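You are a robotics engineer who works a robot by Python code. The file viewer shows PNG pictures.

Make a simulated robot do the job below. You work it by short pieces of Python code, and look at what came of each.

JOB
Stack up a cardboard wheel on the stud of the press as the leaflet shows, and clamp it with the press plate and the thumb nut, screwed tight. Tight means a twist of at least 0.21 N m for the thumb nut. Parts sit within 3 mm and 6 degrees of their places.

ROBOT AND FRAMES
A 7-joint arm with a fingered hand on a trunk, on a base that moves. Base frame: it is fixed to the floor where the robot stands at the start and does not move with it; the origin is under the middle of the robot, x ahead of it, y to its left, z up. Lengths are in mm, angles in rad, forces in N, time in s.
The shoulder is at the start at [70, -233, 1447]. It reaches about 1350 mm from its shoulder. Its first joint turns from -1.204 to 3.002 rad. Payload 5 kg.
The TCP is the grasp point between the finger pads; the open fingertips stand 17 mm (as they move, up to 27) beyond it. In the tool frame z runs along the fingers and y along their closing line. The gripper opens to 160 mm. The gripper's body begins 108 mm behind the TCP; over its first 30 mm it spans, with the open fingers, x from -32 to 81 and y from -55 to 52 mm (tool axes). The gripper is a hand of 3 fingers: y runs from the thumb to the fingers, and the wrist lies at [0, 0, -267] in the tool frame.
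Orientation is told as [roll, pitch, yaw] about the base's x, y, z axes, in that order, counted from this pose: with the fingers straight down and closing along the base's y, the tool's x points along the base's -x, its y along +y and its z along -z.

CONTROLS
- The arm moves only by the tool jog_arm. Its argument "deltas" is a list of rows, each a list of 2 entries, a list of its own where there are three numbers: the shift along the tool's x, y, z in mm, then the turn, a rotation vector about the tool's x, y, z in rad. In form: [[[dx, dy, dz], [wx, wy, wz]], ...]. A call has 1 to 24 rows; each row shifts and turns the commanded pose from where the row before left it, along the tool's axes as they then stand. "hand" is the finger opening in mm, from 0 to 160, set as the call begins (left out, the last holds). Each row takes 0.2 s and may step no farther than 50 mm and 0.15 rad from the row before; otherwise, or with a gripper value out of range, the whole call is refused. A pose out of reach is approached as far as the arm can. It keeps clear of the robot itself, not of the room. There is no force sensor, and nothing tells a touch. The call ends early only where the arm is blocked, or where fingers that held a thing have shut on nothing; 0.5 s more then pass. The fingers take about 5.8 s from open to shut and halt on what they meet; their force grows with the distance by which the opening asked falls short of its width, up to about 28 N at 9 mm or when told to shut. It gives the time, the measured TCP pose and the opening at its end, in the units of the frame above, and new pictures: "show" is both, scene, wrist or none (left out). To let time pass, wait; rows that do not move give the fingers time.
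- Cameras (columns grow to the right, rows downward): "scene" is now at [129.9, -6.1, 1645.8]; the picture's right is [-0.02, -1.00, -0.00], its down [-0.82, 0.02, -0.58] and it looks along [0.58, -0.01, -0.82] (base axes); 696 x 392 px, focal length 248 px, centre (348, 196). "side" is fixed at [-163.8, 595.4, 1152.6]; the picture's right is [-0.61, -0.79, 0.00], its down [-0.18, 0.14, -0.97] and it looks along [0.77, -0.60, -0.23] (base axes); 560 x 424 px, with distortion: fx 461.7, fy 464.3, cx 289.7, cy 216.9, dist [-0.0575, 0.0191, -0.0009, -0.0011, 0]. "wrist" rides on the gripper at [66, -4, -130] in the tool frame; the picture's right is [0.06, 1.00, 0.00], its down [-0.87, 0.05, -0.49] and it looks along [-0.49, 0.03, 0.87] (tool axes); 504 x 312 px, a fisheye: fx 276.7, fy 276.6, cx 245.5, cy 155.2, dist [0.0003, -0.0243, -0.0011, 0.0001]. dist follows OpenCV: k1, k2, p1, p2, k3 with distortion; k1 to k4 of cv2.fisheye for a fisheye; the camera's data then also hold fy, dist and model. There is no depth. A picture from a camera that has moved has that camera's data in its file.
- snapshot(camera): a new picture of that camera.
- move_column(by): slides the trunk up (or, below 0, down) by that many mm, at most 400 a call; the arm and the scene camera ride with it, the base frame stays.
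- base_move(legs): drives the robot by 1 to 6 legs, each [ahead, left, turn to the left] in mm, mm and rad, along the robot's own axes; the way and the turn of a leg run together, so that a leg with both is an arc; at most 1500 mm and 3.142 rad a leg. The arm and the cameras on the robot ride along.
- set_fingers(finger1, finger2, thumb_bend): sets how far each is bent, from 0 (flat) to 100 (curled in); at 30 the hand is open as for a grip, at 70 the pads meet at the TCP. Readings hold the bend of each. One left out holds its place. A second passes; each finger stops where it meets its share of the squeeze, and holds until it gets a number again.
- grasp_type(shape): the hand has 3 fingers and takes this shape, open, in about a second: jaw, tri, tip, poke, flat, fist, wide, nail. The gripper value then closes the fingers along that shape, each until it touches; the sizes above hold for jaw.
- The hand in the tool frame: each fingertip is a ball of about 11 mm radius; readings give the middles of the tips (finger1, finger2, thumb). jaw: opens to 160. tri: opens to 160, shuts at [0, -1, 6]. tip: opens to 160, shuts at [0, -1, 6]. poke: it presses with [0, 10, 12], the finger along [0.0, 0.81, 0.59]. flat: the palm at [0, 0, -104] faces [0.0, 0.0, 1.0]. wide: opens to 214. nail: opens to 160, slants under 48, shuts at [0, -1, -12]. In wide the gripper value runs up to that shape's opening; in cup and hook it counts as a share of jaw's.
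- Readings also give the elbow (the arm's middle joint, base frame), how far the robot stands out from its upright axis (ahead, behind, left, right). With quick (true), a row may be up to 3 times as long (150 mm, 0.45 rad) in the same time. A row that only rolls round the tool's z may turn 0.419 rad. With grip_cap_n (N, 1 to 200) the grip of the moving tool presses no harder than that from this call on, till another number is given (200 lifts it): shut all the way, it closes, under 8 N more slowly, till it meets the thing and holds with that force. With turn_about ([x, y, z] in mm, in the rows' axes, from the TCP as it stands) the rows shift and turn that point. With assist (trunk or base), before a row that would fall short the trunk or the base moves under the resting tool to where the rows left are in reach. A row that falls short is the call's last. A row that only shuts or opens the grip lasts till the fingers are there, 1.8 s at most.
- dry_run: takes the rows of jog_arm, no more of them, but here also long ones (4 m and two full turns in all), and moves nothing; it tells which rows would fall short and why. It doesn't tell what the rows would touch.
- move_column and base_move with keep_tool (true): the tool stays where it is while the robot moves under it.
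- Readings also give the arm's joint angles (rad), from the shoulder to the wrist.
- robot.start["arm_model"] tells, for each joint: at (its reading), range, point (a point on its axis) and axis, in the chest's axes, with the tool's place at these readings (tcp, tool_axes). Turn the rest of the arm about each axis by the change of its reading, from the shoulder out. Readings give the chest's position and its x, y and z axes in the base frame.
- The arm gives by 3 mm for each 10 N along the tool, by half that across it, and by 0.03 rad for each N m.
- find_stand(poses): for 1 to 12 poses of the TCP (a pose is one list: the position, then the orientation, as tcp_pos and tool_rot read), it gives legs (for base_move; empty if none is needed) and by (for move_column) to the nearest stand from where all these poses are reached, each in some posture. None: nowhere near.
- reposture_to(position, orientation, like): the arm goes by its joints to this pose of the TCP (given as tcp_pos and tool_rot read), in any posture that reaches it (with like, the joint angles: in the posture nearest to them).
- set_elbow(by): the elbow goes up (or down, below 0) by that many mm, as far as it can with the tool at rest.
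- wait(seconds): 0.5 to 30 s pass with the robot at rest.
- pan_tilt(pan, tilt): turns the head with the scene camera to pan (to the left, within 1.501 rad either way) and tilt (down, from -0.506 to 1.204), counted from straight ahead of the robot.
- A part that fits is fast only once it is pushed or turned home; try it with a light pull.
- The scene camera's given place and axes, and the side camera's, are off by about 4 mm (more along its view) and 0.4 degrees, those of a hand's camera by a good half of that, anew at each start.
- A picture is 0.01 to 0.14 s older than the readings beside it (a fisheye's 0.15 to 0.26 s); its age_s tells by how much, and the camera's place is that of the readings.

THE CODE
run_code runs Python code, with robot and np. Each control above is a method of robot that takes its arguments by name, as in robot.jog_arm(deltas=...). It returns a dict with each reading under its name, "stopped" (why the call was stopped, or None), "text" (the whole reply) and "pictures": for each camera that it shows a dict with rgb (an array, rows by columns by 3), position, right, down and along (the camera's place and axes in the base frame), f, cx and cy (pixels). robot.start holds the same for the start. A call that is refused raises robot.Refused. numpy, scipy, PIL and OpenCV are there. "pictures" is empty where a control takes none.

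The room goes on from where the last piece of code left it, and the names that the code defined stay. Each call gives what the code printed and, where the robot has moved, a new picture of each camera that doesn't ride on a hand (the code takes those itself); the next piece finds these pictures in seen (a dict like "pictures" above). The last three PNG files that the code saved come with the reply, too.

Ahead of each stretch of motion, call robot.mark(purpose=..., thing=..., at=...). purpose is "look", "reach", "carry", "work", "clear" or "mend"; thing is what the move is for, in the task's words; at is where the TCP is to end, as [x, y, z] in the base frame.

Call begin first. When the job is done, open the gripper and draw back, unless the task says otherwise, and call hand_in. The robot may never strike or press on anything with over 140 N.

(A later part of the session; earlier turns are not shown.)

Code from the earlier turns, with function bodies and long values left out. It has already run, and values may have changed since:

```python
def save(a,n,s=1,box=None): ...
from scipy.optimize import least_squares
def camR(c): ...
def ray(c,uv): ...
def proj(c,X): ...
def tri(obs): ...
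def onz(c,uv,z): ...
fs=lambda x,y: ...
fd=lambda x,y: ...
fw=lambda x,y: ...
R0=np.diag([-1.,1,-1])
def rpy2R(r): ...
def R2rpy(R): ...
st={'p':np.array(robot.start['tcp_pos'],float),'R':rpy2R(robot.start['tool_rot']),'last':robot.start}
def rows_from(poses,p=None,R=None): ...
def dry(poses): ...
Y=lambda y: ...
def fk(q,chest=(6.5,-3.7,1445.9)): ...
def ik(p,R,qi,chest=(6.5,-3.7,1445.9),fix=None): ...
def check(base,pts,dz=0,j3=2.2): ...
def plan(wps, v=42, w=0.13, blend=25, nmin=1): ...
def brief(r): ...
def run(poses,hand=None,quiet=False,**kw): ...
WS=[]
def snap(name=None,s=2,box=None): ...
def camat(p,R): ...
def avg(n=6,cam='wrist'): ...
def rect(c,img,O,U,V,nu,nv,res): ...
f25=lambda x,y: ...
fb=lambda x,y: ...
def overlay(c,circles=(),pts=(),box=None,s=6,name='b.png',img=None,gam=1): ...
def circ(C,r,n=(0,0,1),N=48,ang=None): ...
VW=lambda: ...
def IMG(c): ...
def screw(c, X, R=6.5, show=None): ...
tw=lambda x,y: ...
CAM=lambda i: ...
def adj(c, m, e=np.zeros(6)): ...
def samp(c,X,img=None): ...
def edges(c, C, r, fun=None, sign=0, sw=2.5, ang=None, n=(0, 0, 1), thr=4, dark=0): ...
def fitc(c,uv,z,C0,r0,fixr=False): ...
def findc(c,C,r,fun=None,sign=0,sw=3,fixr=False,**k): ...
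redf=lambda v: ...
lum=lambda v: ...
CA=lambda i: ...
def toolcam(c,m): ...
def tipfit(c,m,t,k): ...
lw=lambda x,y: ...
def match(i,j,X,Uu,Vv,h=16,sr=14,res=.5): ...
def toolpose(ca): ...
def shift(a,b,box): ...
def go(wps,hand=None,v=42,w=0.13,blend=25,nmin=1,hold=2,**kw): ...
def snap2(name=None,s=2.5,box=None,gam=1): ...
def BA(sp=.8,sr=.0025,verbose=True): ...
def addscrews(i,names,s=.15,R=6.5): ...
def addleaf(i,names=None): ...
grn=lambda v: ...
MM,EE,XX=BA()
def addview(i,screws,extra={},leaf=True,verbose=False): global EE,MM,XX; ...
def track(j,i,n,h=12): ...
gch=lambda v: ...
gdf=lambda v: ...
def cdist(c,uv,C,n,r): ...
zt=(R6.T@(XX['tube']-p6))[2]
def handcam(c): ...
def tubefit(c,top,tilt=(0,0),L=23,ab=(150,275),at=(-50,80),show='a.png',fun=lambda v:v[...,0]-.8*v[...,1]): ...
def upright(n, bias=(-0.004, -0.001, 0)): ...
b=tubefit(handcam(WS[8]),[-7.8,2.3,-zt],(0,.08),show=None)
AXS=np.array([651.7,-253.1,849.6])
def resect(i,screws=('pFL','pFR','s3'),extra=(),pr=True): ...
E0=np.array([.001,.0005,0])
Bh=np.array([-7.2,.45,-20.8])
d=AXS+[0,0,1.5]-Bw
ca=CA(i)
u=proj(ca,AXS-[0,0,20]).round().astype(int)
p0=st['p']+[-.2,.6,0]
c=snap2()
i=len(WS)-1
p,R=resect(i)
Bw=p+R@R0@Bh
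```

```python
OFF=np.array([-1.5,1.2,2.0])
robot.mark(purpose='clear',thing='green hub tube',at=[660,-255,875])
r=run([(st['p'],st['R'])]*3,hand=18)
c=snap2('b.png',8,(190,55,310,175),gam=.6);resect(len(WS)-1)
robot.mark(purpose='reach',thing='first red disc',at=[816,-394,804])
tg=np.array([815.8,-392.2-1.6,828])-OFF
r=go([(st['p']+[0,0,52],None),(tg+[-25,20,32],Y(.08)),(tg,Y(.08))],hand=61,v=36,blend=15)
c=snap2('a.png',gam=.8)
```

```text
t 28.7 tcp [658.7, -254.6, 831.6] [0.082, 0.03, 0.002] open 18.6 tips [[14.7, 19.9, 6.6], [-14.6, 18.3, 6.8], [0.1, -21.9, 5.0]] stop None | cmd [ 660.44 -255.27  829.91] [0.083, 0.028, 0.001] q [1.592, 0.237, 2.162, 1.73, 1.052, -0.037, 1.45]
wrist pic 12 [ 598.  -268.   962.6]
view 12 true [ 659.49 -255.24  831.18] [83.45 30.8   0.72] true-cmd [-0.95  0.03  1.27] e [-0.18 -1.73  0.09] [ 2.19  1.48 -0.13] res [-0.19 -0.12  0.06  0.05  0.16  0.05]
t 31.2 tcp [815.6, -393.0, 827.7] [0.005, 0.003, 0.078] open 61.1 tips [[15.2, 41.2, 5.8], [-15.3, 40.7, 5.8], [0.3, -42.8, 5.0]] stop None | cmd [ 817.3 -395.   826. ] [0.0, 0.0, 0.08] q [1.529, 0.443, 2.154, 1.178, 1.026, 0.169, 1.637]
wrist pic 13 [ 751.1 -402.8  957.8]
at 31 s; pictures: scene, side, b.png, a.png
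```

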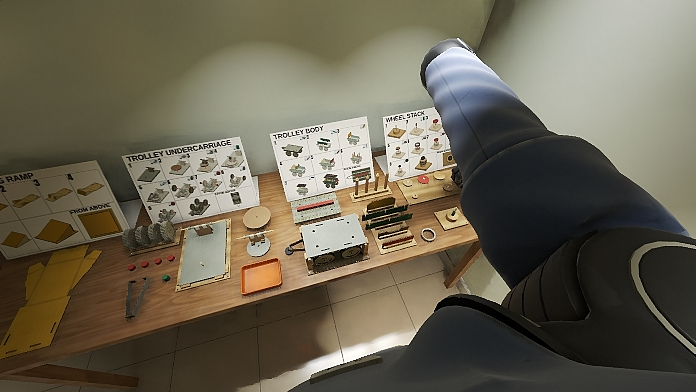

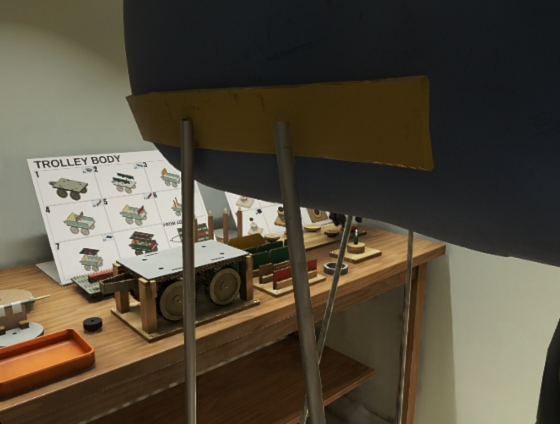

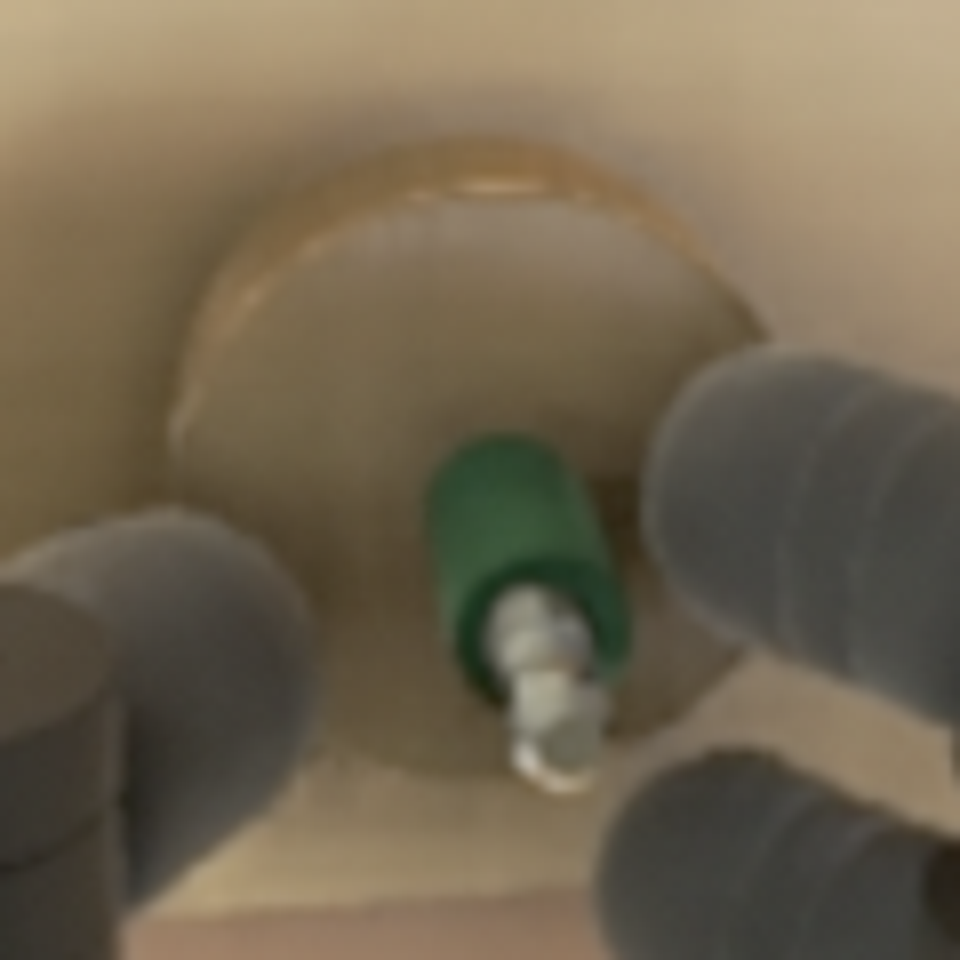

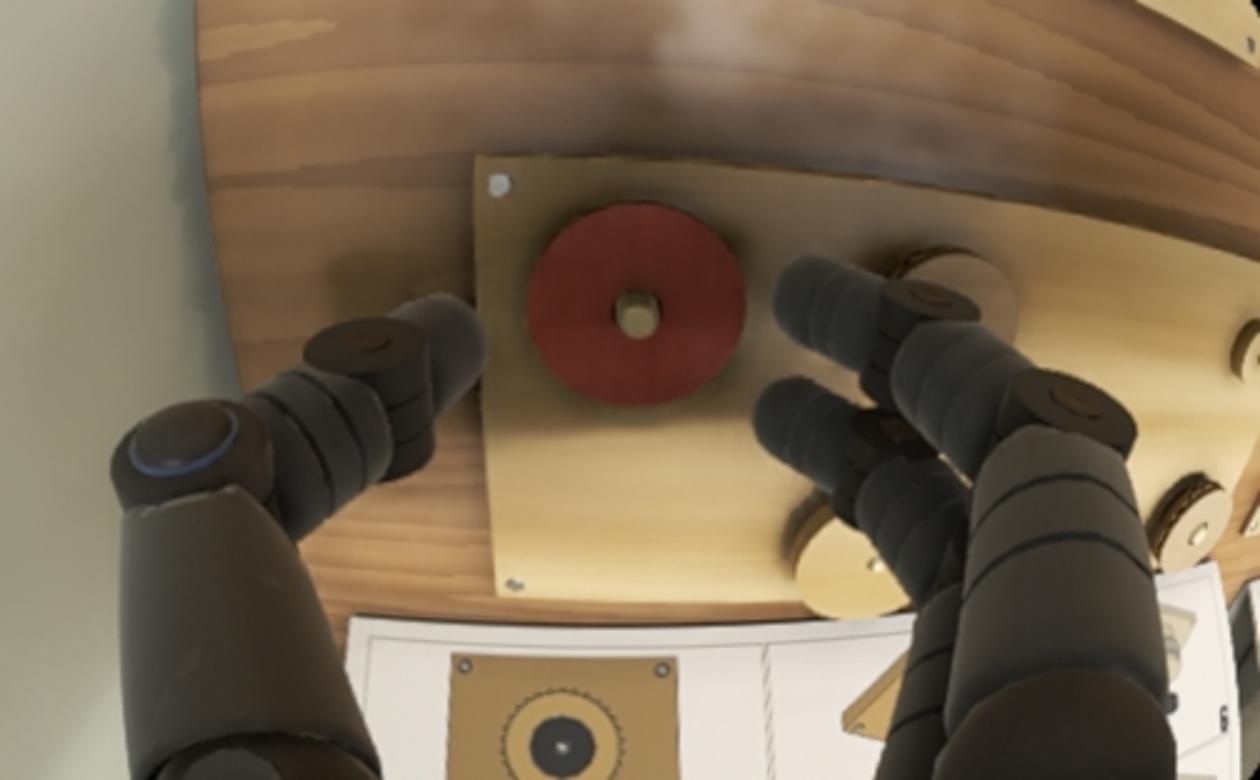

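```python
i=13
C,r_,n,e,uv=findc(CA(i),XX['RR'],26.6,redf,-1);print(C,r_,n,e)
sh=addview(i,['tFR','tBR'],{'RR':proj(CA(i),C),'cL':f25(1200,535),'pBL':f25(1251,44),'rR':f25(638,322)},verbose=True)
for j in (3,13): print(j,findc(CA(j),XX['RR'],26.6,redf,-1)[:4],findc(CA(j),XX['RR'],6,redf,1,sw=1.5,ang=np.radians(np.arange(80,281,4)))[:4])
p,R=toolpose(CA(13));print('disc in tool',R.T@(XX['RR']-p))
ims=[]
for j,n in((8,'RL'),(4,'RR')):
    ca=CA(j);u=proj(ca,XX[n]).round().astype(int);u[0]=max(u[0],30)
    ims.append(overlay(ca,[circ(XX[n],26.7),circ(XX[n]-[0,0,4],26.7)],[],(u[0]-30,u[1]-30,u[0]+30,u[1]+30),11,None,gam=.5))
save(np.hstack(ims),'a.png')
```

```text
[ 815.87 -391.16  799.25] 27.295751530243464 113 0.07995855740056612
-1 [ 0.2  -1.58 -0.46] [-1.9  -0.12 -0.24] rms 0.27
0 [-0.03 -1.38 -0.37] [-1.28 -0.32 -0.03] rms 0.25
1 [ 0.53 -0.38 -0.01] [ 0.06 -2.89  0.31] rms 0.23
2 [ 0.09 -0.07 -0.44] [-0.09  0.8   0.63] rms 0.02
3 [-1.15 -2.39  2.25] [ -1.5  -29.45  -4.37] rms 0.25
4 [ 0.69 -1.52  0.91] [-0.86 -1.02 -0.88] rms 0.12
5 [-0.48  0.22 -0.29] [0.41 1.15 0.96] rms 0.11
6 [ 0.11  0.72 -0.09] [ 0.33  1.66 -0.43] rms 0.04
8 [-0.51  0.69  0.21] [ 2.17 -0.38  1.02] rms 0.1
13 [ 0.02 -0.2  -0.05] [ 0.63  0.98 -2.05] rms 0.05
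mount [-3.2  -1.41  0.3 ] [-0.71 -0.74  1.54]
{'RL': [879.78, -220.23, 799.71], 'RR': [815.47, -391.32, 799.71], 'cL': [871.77, -138.58, 805.69], 'cR': [807.49, -309.39, 805.99], 'pBL': [684.64, -201.63, 790.72], 'pBR': [693.86, -297.37, 790.72], 'pFL': [609.01, -208.7, 790.72], 'pFR': [618.23, -304.39, 790.72], 'rL': [879.91, -220.15, 803.73], 'rR': [815.54, -391.24, 805.88], 'ring': [592.38, -126.47, 794.82], 's1': [776.57, -42.35, 789.86], 's2': [821.76, 118.9, 789.86], 's3': [567.62, -60.88, 788.39], 'stud': [651.65, -252.47, 849.45], 'tBL': [896.8, -100.93, 787.15], 'tBR': [926.77, -416.36, 787.15], 'tFL': [761.27, -113.52, 787.15], 'tFR': [790.63, -428.92, 787.15], 'tube': [791.87, -145.91, 821.42]}
view 13 true [ 816.11 -394.15  827.34] [ 2.7   1.78 74.96] true-cmd [-1.19  0.85  1.34] e [ 0.02 -0.2  -0.05] [ 0.63  0.98 -2.05]
3 (array([ 815.48, -391.35,  799.71]), np.float64(27.09775046962603), 115, 0.11971277930378399) (array([ 816.02, -392.15,  799.71]), np.float64(6.359615801475929), 39, 0.1204383438661587)
13 (array([ 815.51, -391.28,  799.71]), np.float64(27.196088690956312), 114, 0.08172398847751516) (array([ 815.54, -391.19,  799.71]), np.float64(6.279692365919571), 51, 0.07034960231013976)
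disc in tool [ 0.38  2.8  27.64]
at 31 s; pictures: a.png
```

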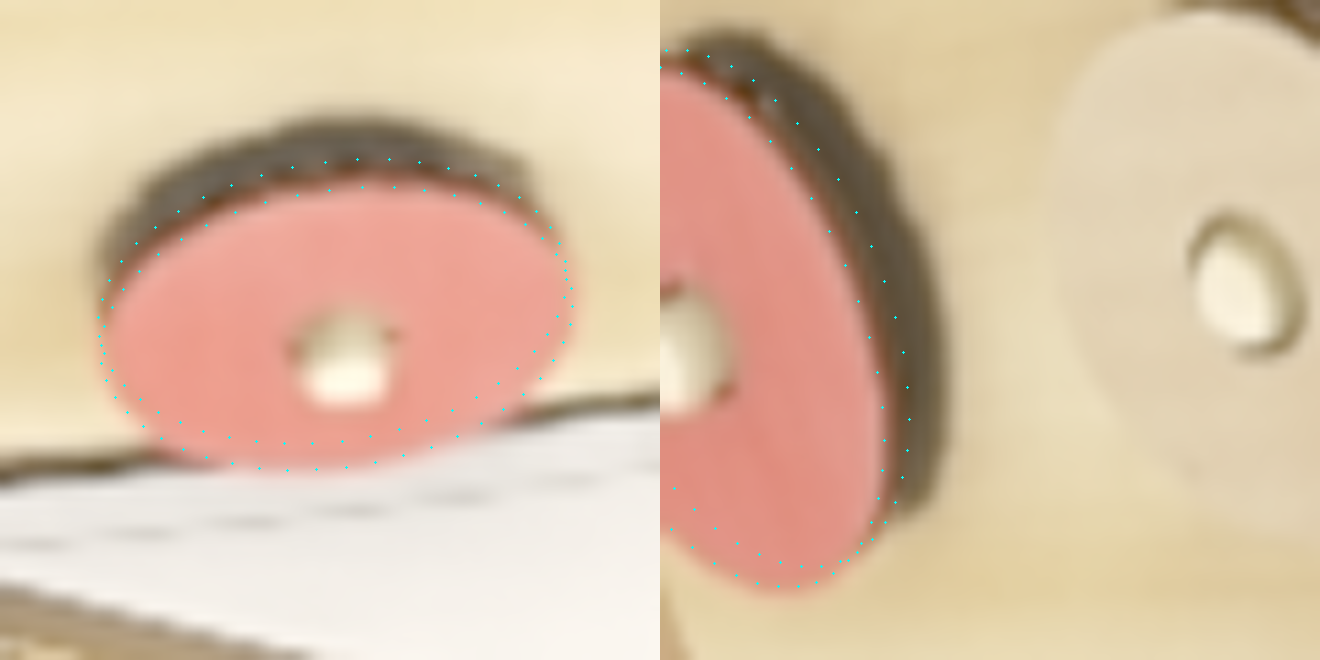

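```python
d=np.array([XX['RR'][0]+.1,XX['RR'][1]-1.4,804.1])-p
r=go([(st['p']+d,Y(.08))],v=12)
c=snap2();p,R=resect(len(WS)-1,('tFR','tBR'),[(XX['RR'],proj(CA(len(WS)-1),findc(CA(len(WS)-1),XX['RR'],27.1,redf,-1)[0]))])
dt=R.T@(XX['RR']-p);print('disc in tool',dt)
if np.abs(dt-[0,1.4,4.4]).max()<1.3:
    r=run([(st['p'],st['R'])]*4,hand=0,grip_cap_n=7)
c=snap2('a.png',5,(130,60,370,230),gam=.7)
```

```text
t 32.8 tcp [816.4, -392.1, 805.7] [0.01, 0.001, 0.078] open 61.1 tips [[15.1, 40.4, 5.9], [-15.3, 40.7, 5.8], [0.3, -42.8, 5.0]] stop None | cmd [ 816.75 -393.56  802.76] [0.0, 0.0, 0.08] q [1.499, 0.456, 2.182, 1.145, 1.016, 0.164, 1.648]
wrist pic 14 [ 750.6 -402.3  936.9]
view 14 true [ 815.57 -392.99  807.06] [11.27 -2.02 77.06] true-cmd [-1.19  0.57  4.3 ] e [-0.4  -0.83  0.28] [ 0.6  -0.87  1.15] res [ 0.07 -0.07  0.11  0.13 -0.19 -0.02]
disc in tool [-0.01  1.6   7.37]
wrist pic 15 [ 750.6 -402.3  936.9]
at 33 s; pictures: scene, side, a.png
```

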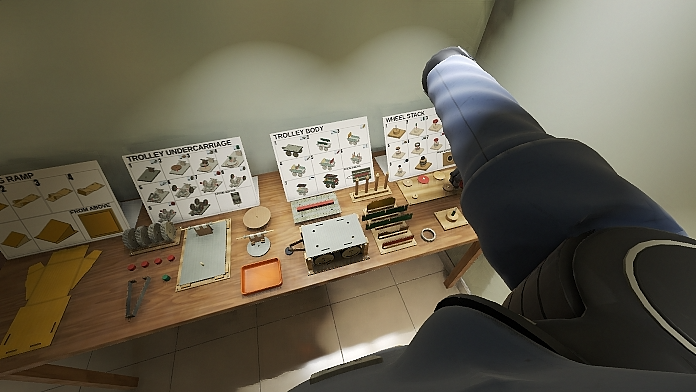

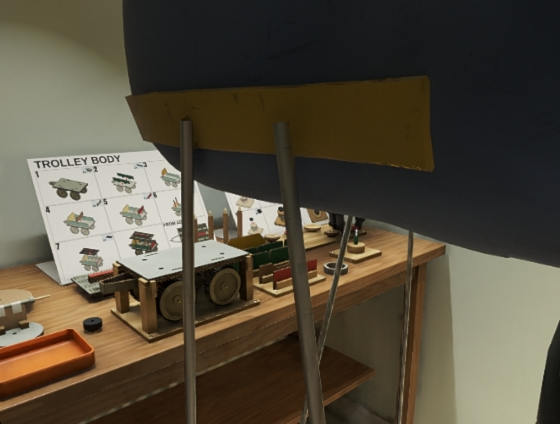

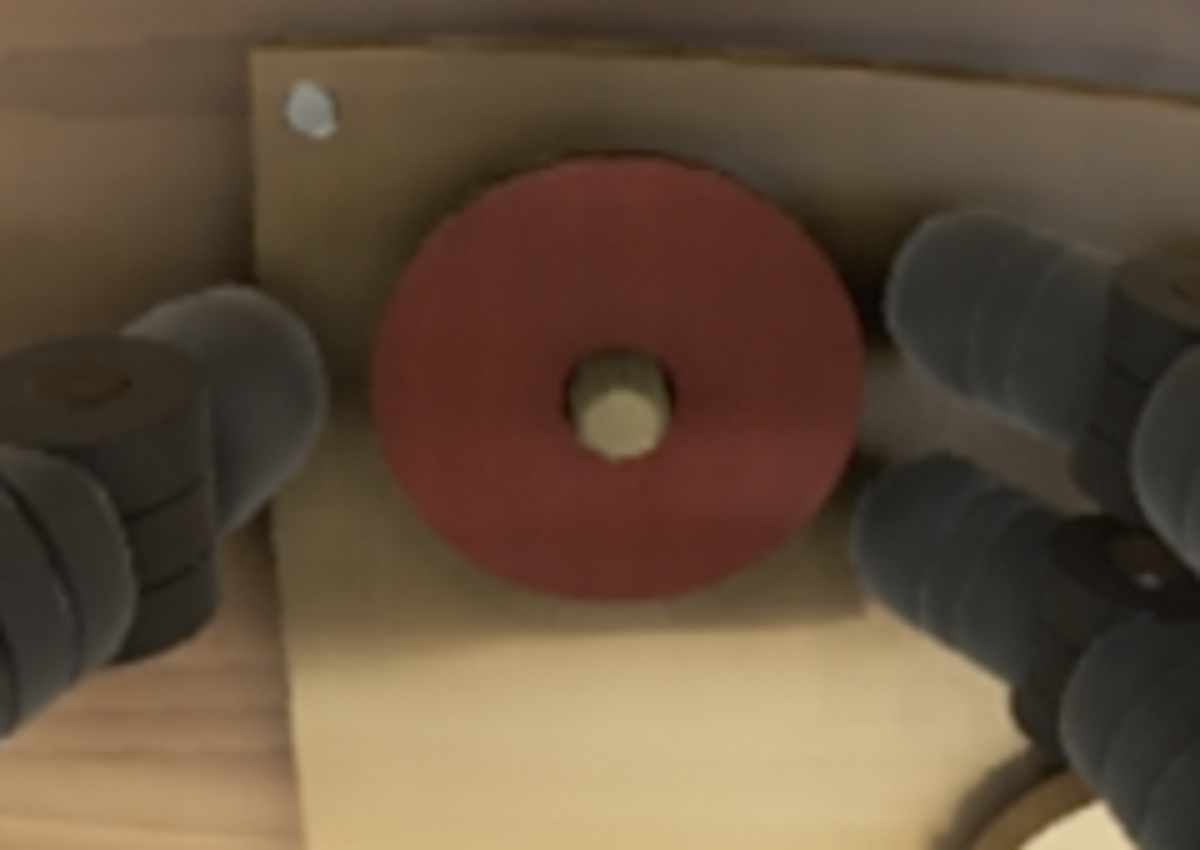

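```python
for j in (13,14):
    hc=handcam(WS[j]);z=-27.6 if j==13 else -7.3
    C,r_,n,e,uv=findc(hc,[0,2,z],27.1,redf,-1);h=hc['position'][2]
    print(j,C,r_,n,e,'z for r=27.15:',h-(h-z)*27.15/r_)
for k in range(3): print(tipfit(WS[14],MM,[[15,41,6.3],[-15,41,6.3],[0,-42,4.8]][k],k),tipfit(WS[13],MM,[[15,41,6.3],[-15,41,6.3],[0,-42,4.8]][k],k))
overlay(CA(14),[circ(XX['cR']-[0,0,2],22.5)],[],(280,60,480,220),6,'a.png',gam=.6);
s=avg(6,'side');save(255*(s/255)**.7,'b.png',12,(310,205,390,265))
```

```text
13 [ -0.34   2.83 -27.6 ] 27.202224306935246 115 0.07754700533251757 z for r=27.15: -27.298687107910865
14 [-0.03  1.66 -7.3 ] 27.309269799866517 117 0.07458185074017898 z for r=27.15: -6.503071525565019
(array([14.52, 40.52,  6.3 ]), np.float64(9.606437755921588), np.float64(0.0653595002206302)) (array([14.59, 40.65,  6.3 ]), np.float64(9.968661395694514), np.float64(0.13669701956720637))
(array([-15.84,  42.2 ,   6.3 ]), np.float64(10.68285628082317), np.float64(0.12418542355821671)) (array([-15.56,  41.35,   6.3 ]), np.float64(10.351274999572254), np.float64(0.10294805661618689))
(array([ -0.98, -42.73,   4.8 ]), np.float64(10.849252494821275), np.float64(0.15192266432561397)) (array([ -0.68, -42.03,   4.8 ]), np.float64(10.523531738862559), np.float64(0.17419404557504947))
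at 33 s; pictures: a.png, b.png
```

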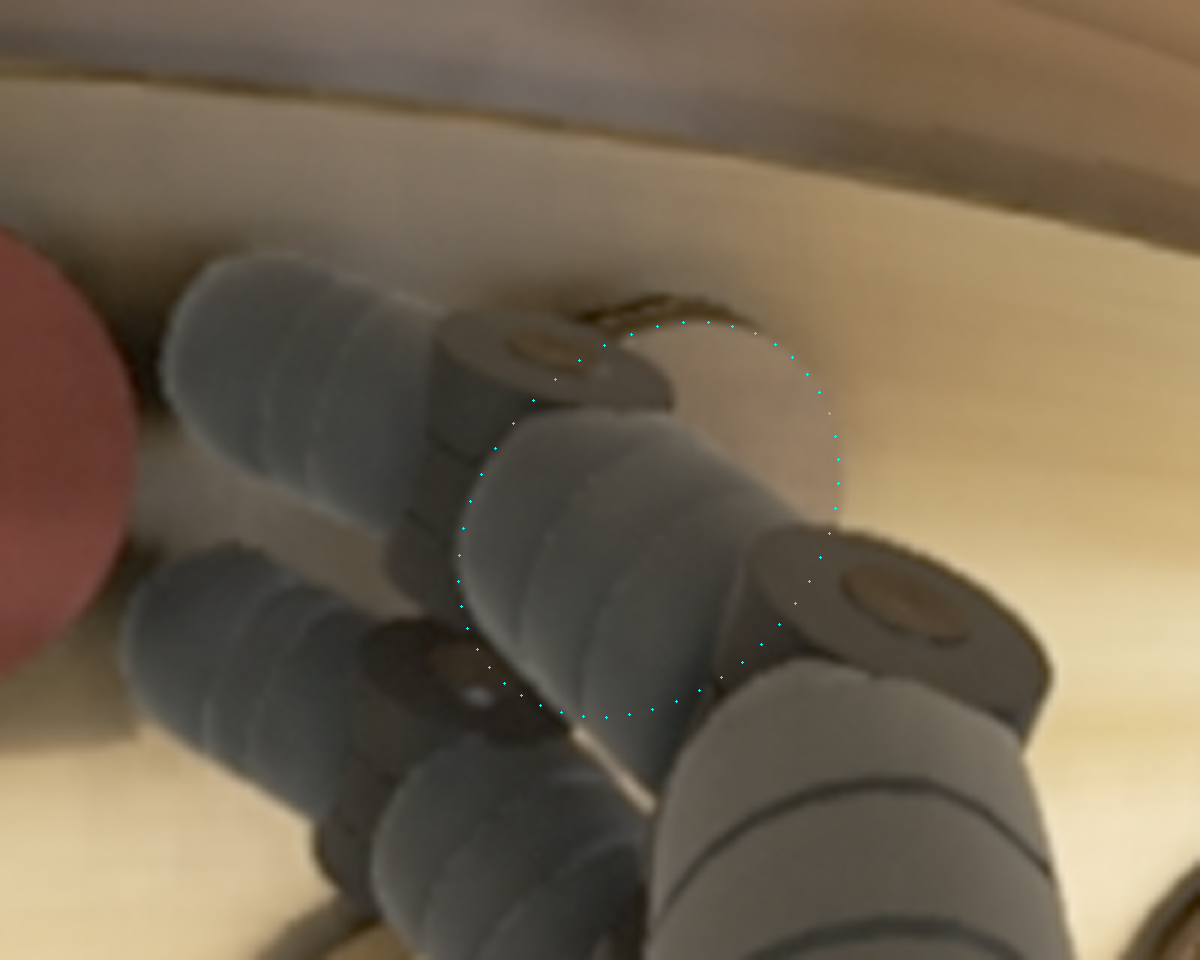

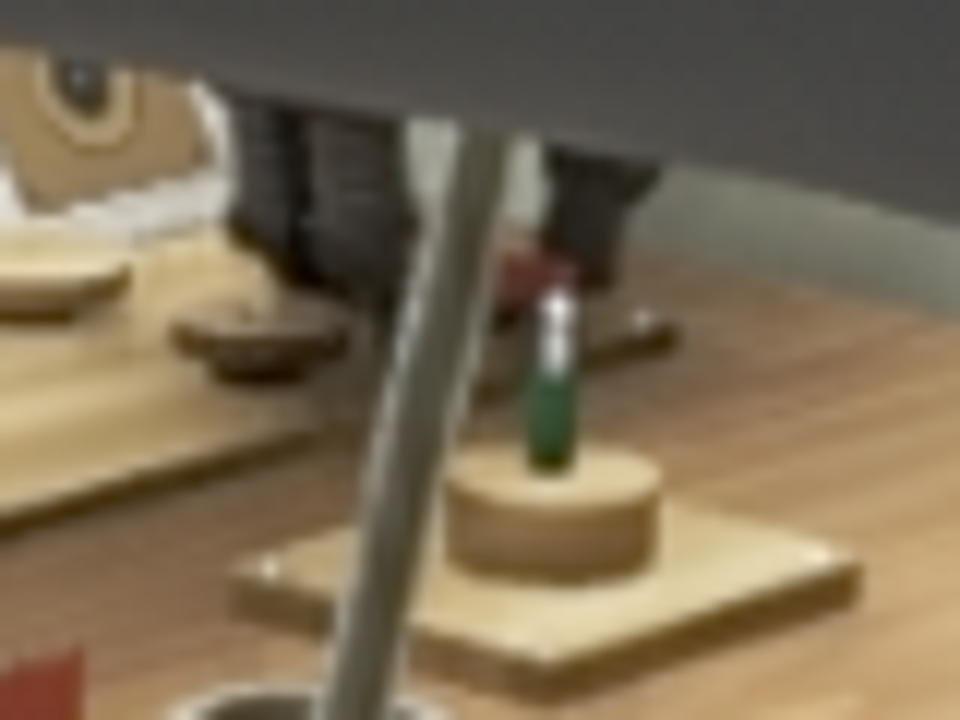

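```python
r=run([(st['p']+[0,0,1.3],st['R'])]*6,hand=0,grip_cap_n=7)
c=snap2('a.png',5,(130,60,370,230),gam=.7);i=len(WS)-1
p,R=resect(i,('tFR','tBR'),[(XX['rR'],track(13,i,'rR',4.5))])
hc=handcam(c);C,r_,n,e,uv=findc(hc,[0,2,-6],27.1,redf,-1);h=hc['position'][2]
print(C,r_,n,e,'z for r=27.15:',h-(h+6)*27.15/r_)
```

```text
t 34.4 tcp [816.1, -392.1, 806.0] [0.008, 0.0, 0.079] open 47.3 tips [[14.9, 33.9, 5.6], [-15.3, 32.0, 5.7], [0.1, -36.6, 4.7]] stop None | cmd [ 816.75 -393.56  804.06] [0.0, 0.0, 0.08] q [1.501, 0.452, 2.178, 1.152, 1.014, 0.159, 1.646]
wrist pic 16 [ 750.9 -401.1  937.5]
rR 0.917 view 16 true [ 815.25 -392.72  807.3 ] [ 3.09 -1.63 77.47] true-cmd [-1.51  0.84  3.25] e [-1.06 -0.71 -0.01] [-0.86 -0.37  0.67] res [-0.05  0.11 -0.04  0.09  0.06 -0.21]
[-0.8  0.3 -6. ] 26.968310617559865 101 0.09520932482609368 z for r=27.15: -6.911843482766699
at 34 s; pictures: scene, side, a.png
```

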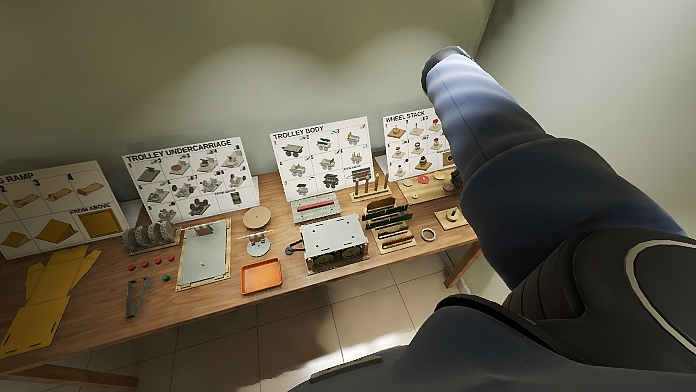

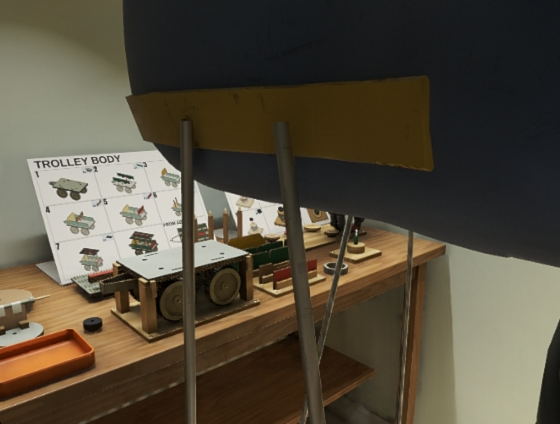

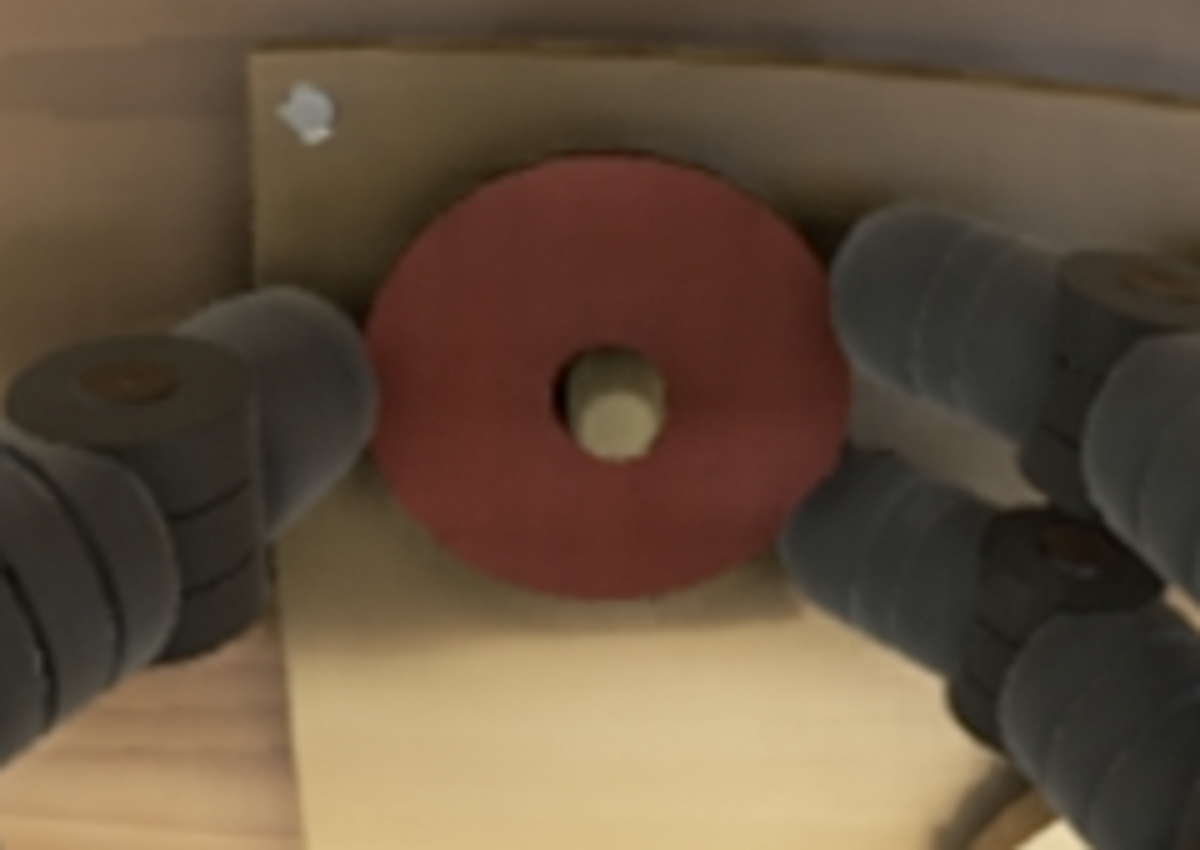

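```python
robot.mark(purpose='carry',thing='first red disc',at=[652,-253,821])
r=go([(st['p']+[0,.5,26],None)],v=10,hold=1)
c=snap2();
def discfit(c,C,R_,rh,fun=redf,sign=-1,hfun=None,hsign=None,skip=((-105,-75),(50,85),(100,135)),hang=None,show='a.png',thr=3,n0=(0,0),fixz=False):
    x=np.r_[C,n0,rh];a=np.arange(-180,180,2.5);a=np.radians([t for t in a if not any(l<t<h for l,h in skip)])
    for sw in (2.5,1.2,.8):
        n=np.r_[x[3:5],1];n/=np.linalg.norm(n)
        e1=edges(c,x[:3],R_,fun,sign,sw,a,n,thr);e2=edges(c,x[:3],x[5],hfun or fun,-sign if hsign is None else hsign,min(sw,1.8),hang,n,thr)
        def f(x):
            n=np.r_[x[3:5],1];n/=np.linalg.norm(n)
            return np.r_[cdist(c,e1,x[:3],n,R_),cdist(c,e2,x[:3],n,x[5])*.5,(x[2]-C[2])*(3 if fixz else 0)]
        s=least_squares(f,x,loss='cauchy',f_scale=.15 if sw<2 else .5,x_scale=[1,1,1,.03,.03,1]);x=s.x
    n=np.r_[x[3:5],1];n/=np.linalg.norm(n)
    print('centre',x[:3],'tilt deg',np.degrees(x[3:5]),'hole',x[5].round(2),'n',len(e1),len(e2),'res',np.median(abs(s.fun)).round(3))
    u=proj(c,x[:3]).round().astype(int)
    if show: overlay(c,[circ(x[:3],R_,n,72),circ(x[:3],x[5],n,24)],[x[:3]],(u[0]-75,u[1]-60,u[0]+75,u[1]+60),8,show,gam=.65)
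    return x[:3],n
Dh,Dn=discfit(handcam(c),[-.8,.3,-7],27.15,6.3)
discfit(handcam(WS[14]),[0,1.6,-7],27.15,6.3,show=None,hang=np.radians(np.arange(80,280,4)));discfit(handcam(WS[16]),[-.8,.3,-7],27.15,6.3,show=None,hang=np.radians(np.arange(80,280,4)));
```

```text
t 35.7 tcp [815.1, -392.5, 831.3] [0.002, 0.0, 0.079] open 47.0 tips [[14.9, 33.9, 5.6], [-15.0, 30.9, 6.1], [0.5, -35.8, 5.3]] stop None | cmd [ 816.75 -393.06  830.06] [0.0, 0.0, 0.08] q [1.536, 0.438, 2.15, 1.19, 1.026, 0.166, 1.632]
wrist pic 17 [ 751.  -400.9  961.4]
centre [-0.8   0.5  -6.27] tilt deg [1.88 1.2 ] hole 6.21 n 95 120 res 0.067
centre [-0.41  1.62 -6.53] tilt deg [0.   0.57] hole 6.2 n 107 50 res 0.045
centre [-0.59  0.39 -6.3 ] tilt deg [0.71 0.25] hole 6.2 n 107 50 res 0.049
at 36 s; pictures: scene, side, a.png
```

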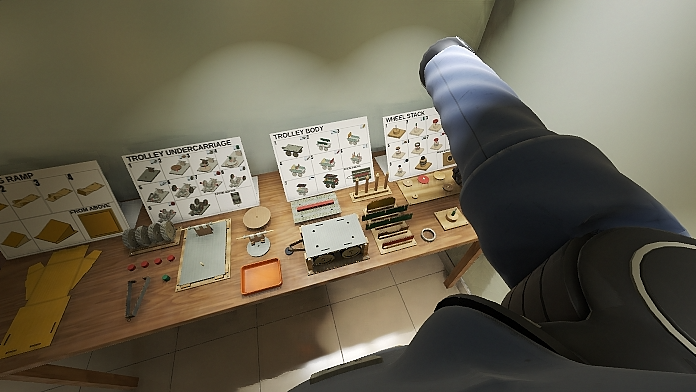

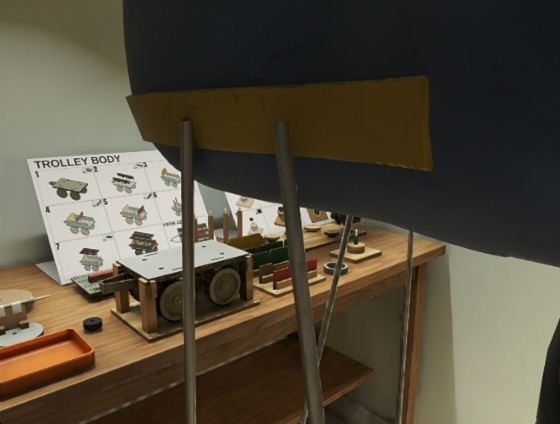

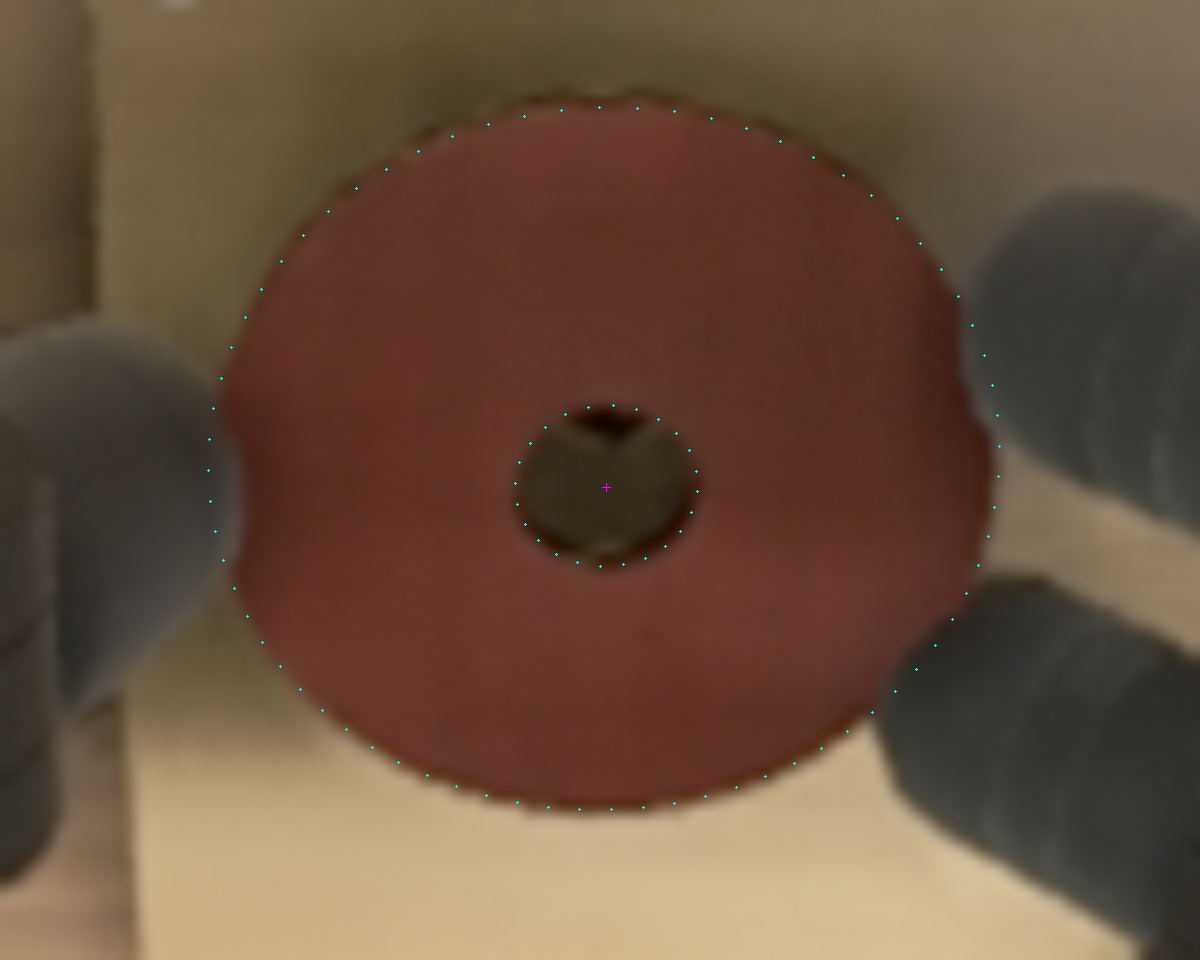

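```python
AXS=(XX['pFL']+XX['pFR'])/2+[38.11,3.8,58.99];print(AXS)
for j in (11,12): resect(j,pr=False)
print(onz(CA(12),(190+560/8-.5,55+742/8-.5),AXS[2]-.7),onz(CA(11),(190+550/8-.5,55+738/8-.5),AXS[2]-.7))
ca=CA(12)
overlay(ca,[circ(AXS-[0,0,.7],3,N=12),circ(AXS-[0,0,16],5.65,N=24),circ(AXS-[0,0,39],5.65,N=24),circ(AXS-[0,0,39],23.5)],[],(200,65,300,165),10,'b.png',gam=.6)
G,Rc=upright(np.r_[np.tan(np.radians([1.6,1.0])),1],bias=(0,.001,0))
Dh=np.array([-.7,.5,-6.6])
OFFP=np.array([-1.1,.7,2.2])
tgt=AXS+[0,0,9]-G@Dh-OFFP
r=go([([790,-372,866],None),(tgt+[8,-7,10],Rc),(tgt,Rc)],v=35,blend=15)
c=snap2();i=len(WS)-1;p,R=resect(i)
Dh2,Dn=discfit(handcam(c),Dh,27.15,6.3);print('disc-stud',p+R@R0@Dh2-AXS,np.degrees(R@R0@Dn)[:2])
```

```text
[ 651.73 -252.75  849.71]
[ 652.05 -253.26  849.01] [ 652.26 -253.01  849.01]
t 38.0 tcp [651.5, -253.1, 863.6] [0.02, -0.028, -0.001] open 47.0 tips [[14.9, 33.9, 5.6], [-15.0, 30.9, 6.1], [0.5, -35.8, 5.3]] stop None | cmd [ 653.35 -254.06  863.12] [0.017, -0.029, -0.0] q [1.637, 0.19, 2.131, 1.845, 1.023, -0.112, 1.4]
wrist pic 18 [ 582.1 -259.3  993.4]
view 18 true [ 652.01 -253.73  864.75] [ 17.83 -27.84   0.51] true-cmd [-1.34  0.33  1.64] e [ 0.61 -0.38 -0.32] [ 1.68 -0.07  0.25] res [-0.19  0.08  0.1  -0.03  0.09 -0.05]
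centre [-0.84  0.45 -5.7 ] tilt deg [1.62 0.58] hole 6.4 n 68 120 res 0.065
disc-stud [-0.41 -0.43  9.33] [ 0.03 -0.44]
at 38 s; pictures: scene, side, b.png, a.png
```

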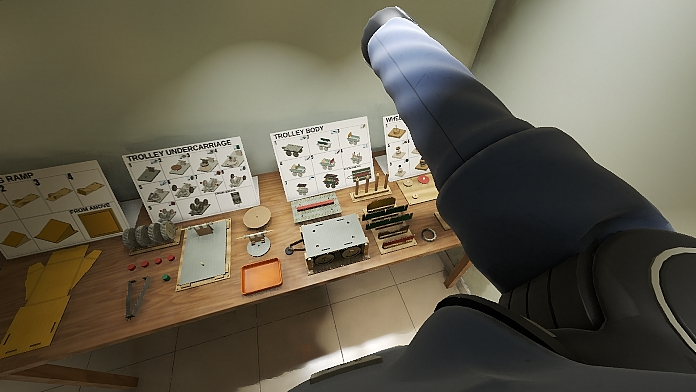

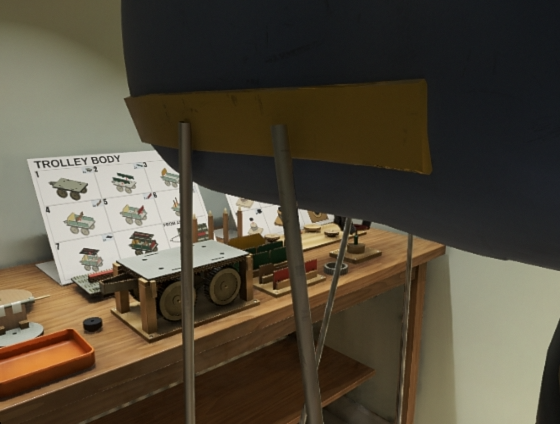

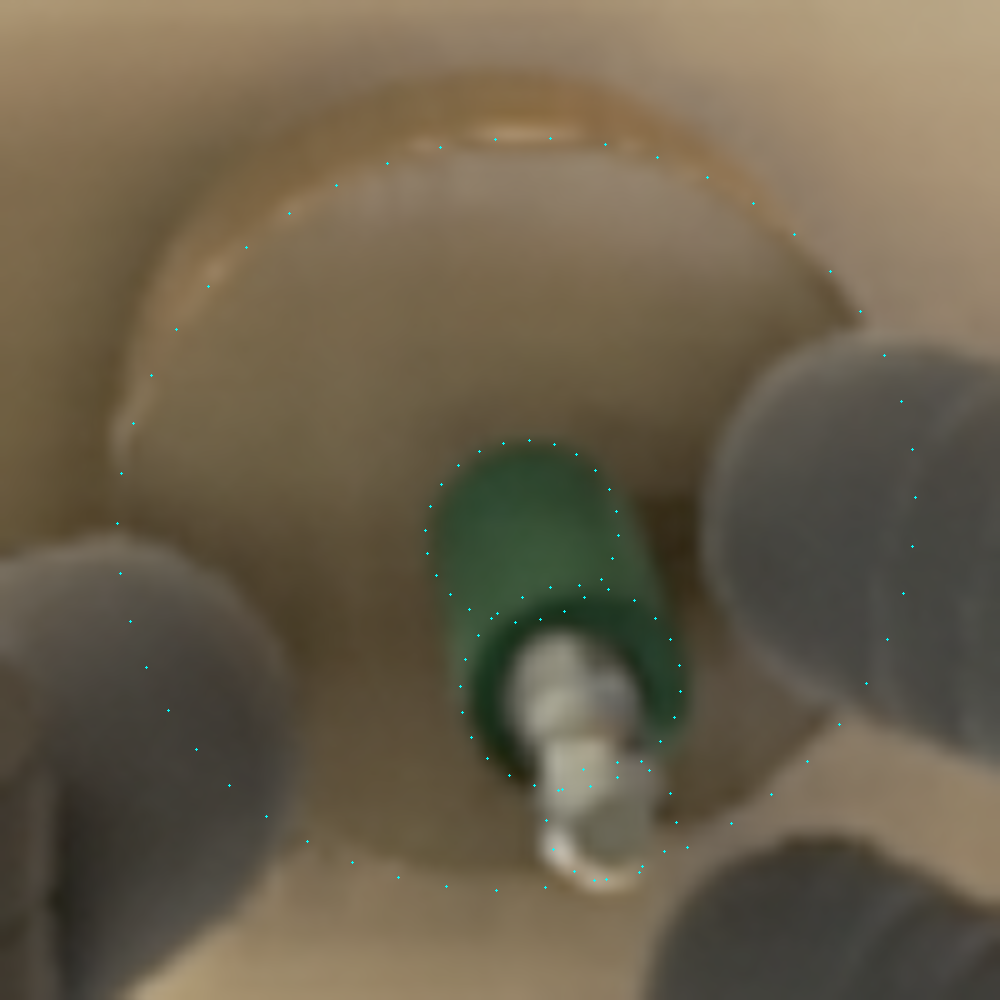

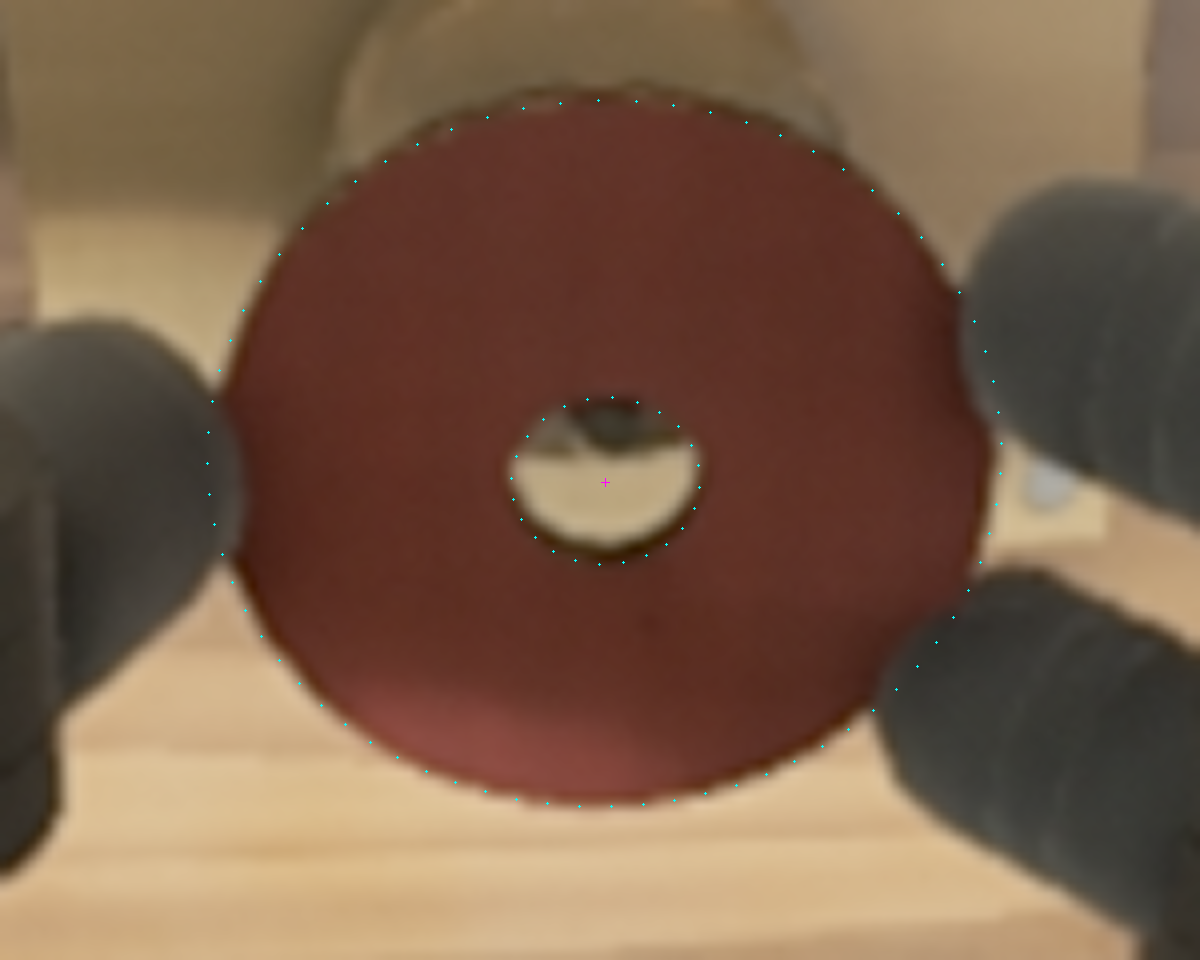

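```python
Dh=np.array([-.4,.45,-6.6]);TUBE=np.array([652.0,-252.45,833.7])
d=TUBE+[0,0,4]-(p+R@R0@Dh);print(d)
r=go([(st['p']+d*[1,1,.4],None),(st['p']+d,None)],v=9,blend=2)
c=snap2();i=len(WS)-1;p,R=resect(i)
Dh2,Dn=discfit(handcam(c),Dh,27.15,6.3,show=None,hang=np.radians(np.arange(70,290,4)));Dw=p+R@R0@Dh;print('disc-tube',Dw-TUBE)
overlay(CA(i),[circ(TUBE,5.65,N=24),circ(AXS,3,N=12)],[],(215,115,280,175),16,'a.png',gam=.5);
```

```text
[  0.21   0.71 -20.45]
t 39.5 tcp [651.2, -251.5, 845.6] [0.02, -0.028, -0.001] open 47.0 tips [[14.9, 33.9, 5.6], [-15.0, 30.9, 6.1], [0.5, -35.8, 5.3]] stop None | cmd [ 653.56 -253.35  842.66] [0.017, -0.029, -0.0] q [1.611, 0.195, 2.152, 1.82, 1.009, -0.127, 1.417]
wrist pic 19 [ 583.8 -257.3  973.3]
view 19 true [ 652.74 -252.48  844.35] [ 18.81 -25.48   0.58] true-cmd [-0.81  0.87  1.69] e [-0.05 -1.27 -0.46] [1.24 1.14 1.02] res [-0.21  0.04  0.09 -0.01  0.12 -0.05]
centre [ 0.01  0.58 -8.2 ] tilt deg [-0.66  0.18] hole 6.0 n 81 55 res 0.074
disc-tube [0.51 0.54 4.05]
at 40 s; pictures: scene, side, a.png
```

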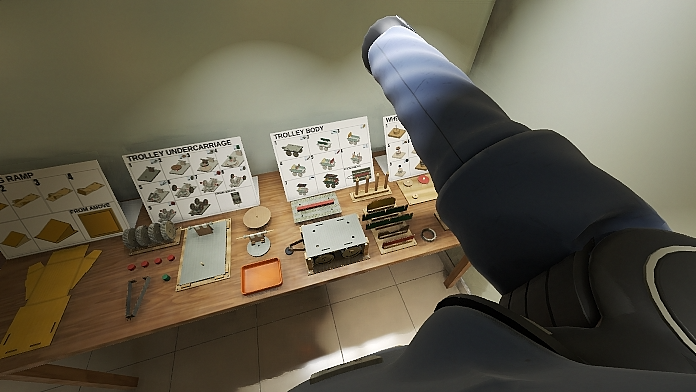

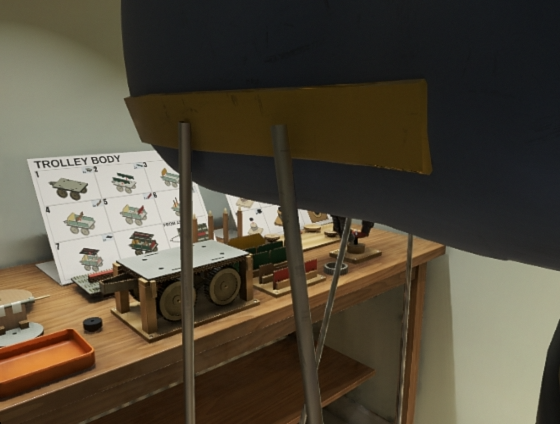

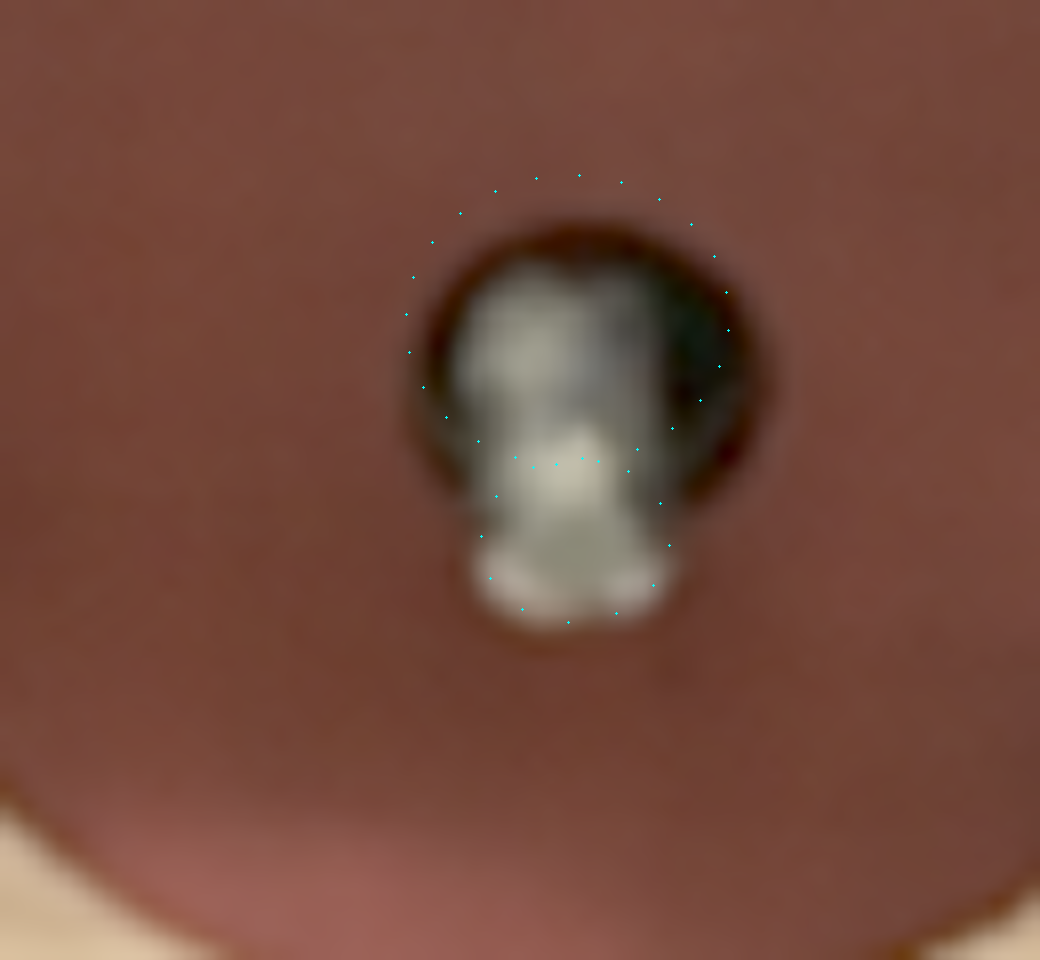

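```python
p0=st['p']+[-.6,-.75,0]
r=run([(p0-[0,0,z],st['R']) for z in (0,.8,2,3.6,5.4,7.5,7.5)])
c=snap2();i=len(WS)-1;p,R=resect(i)
Dh2,Dn=discfit(handcam(c),Dh,27.15,6.3,show='b.png',hang=np.radians(np.arange(70,290,4)));Dw=p+R@R0@Dh;print('disc-tube',Dw-TUBE)
overlay(CA(i),[circ(TUBE,5.65,N=24),circ(AXS,3,N=12)],[],(215,115,280,185),14,'a.png',gam=.5);
```

```text
t 41.1 tcp [651.7, -252.5, 837.7] [0.018, -0.024, 0.0] open 46.2 tips [[14.9, 33.9, 5.6], [-13.9, 29.8, 5.8], [0.5, -35.8, 5.3]] stop None | cmd [ 652.96 -254.1   835.16] [0.017, -0.029, -0.0] q [1.602, 0.199, 2.159, 1.813, 1.005, -0.133, 1.421]
wrist pic 20 [ 581.8 -259.5  966.4]
view 20 true [ 651.42 -253.15  838.09] [ 21.3  -26.32   0.53] true-cmd [-1.54  0.94  2.93] e [ 0.53 -0.07  0.11] [2.27 0.08 2.64] res [-0.1  -0.09  0.07  0.11  0.09 -0.  ]
centre [-0.69  0.55 -6.47] tilt deg [-7.33 -3.68] hole 5.95 n 65 55 res 0.052
disc-tube [-0.81 -0.11 -2.2 ]
at 41 s; pictures: scene, side, b.png, a.png
```

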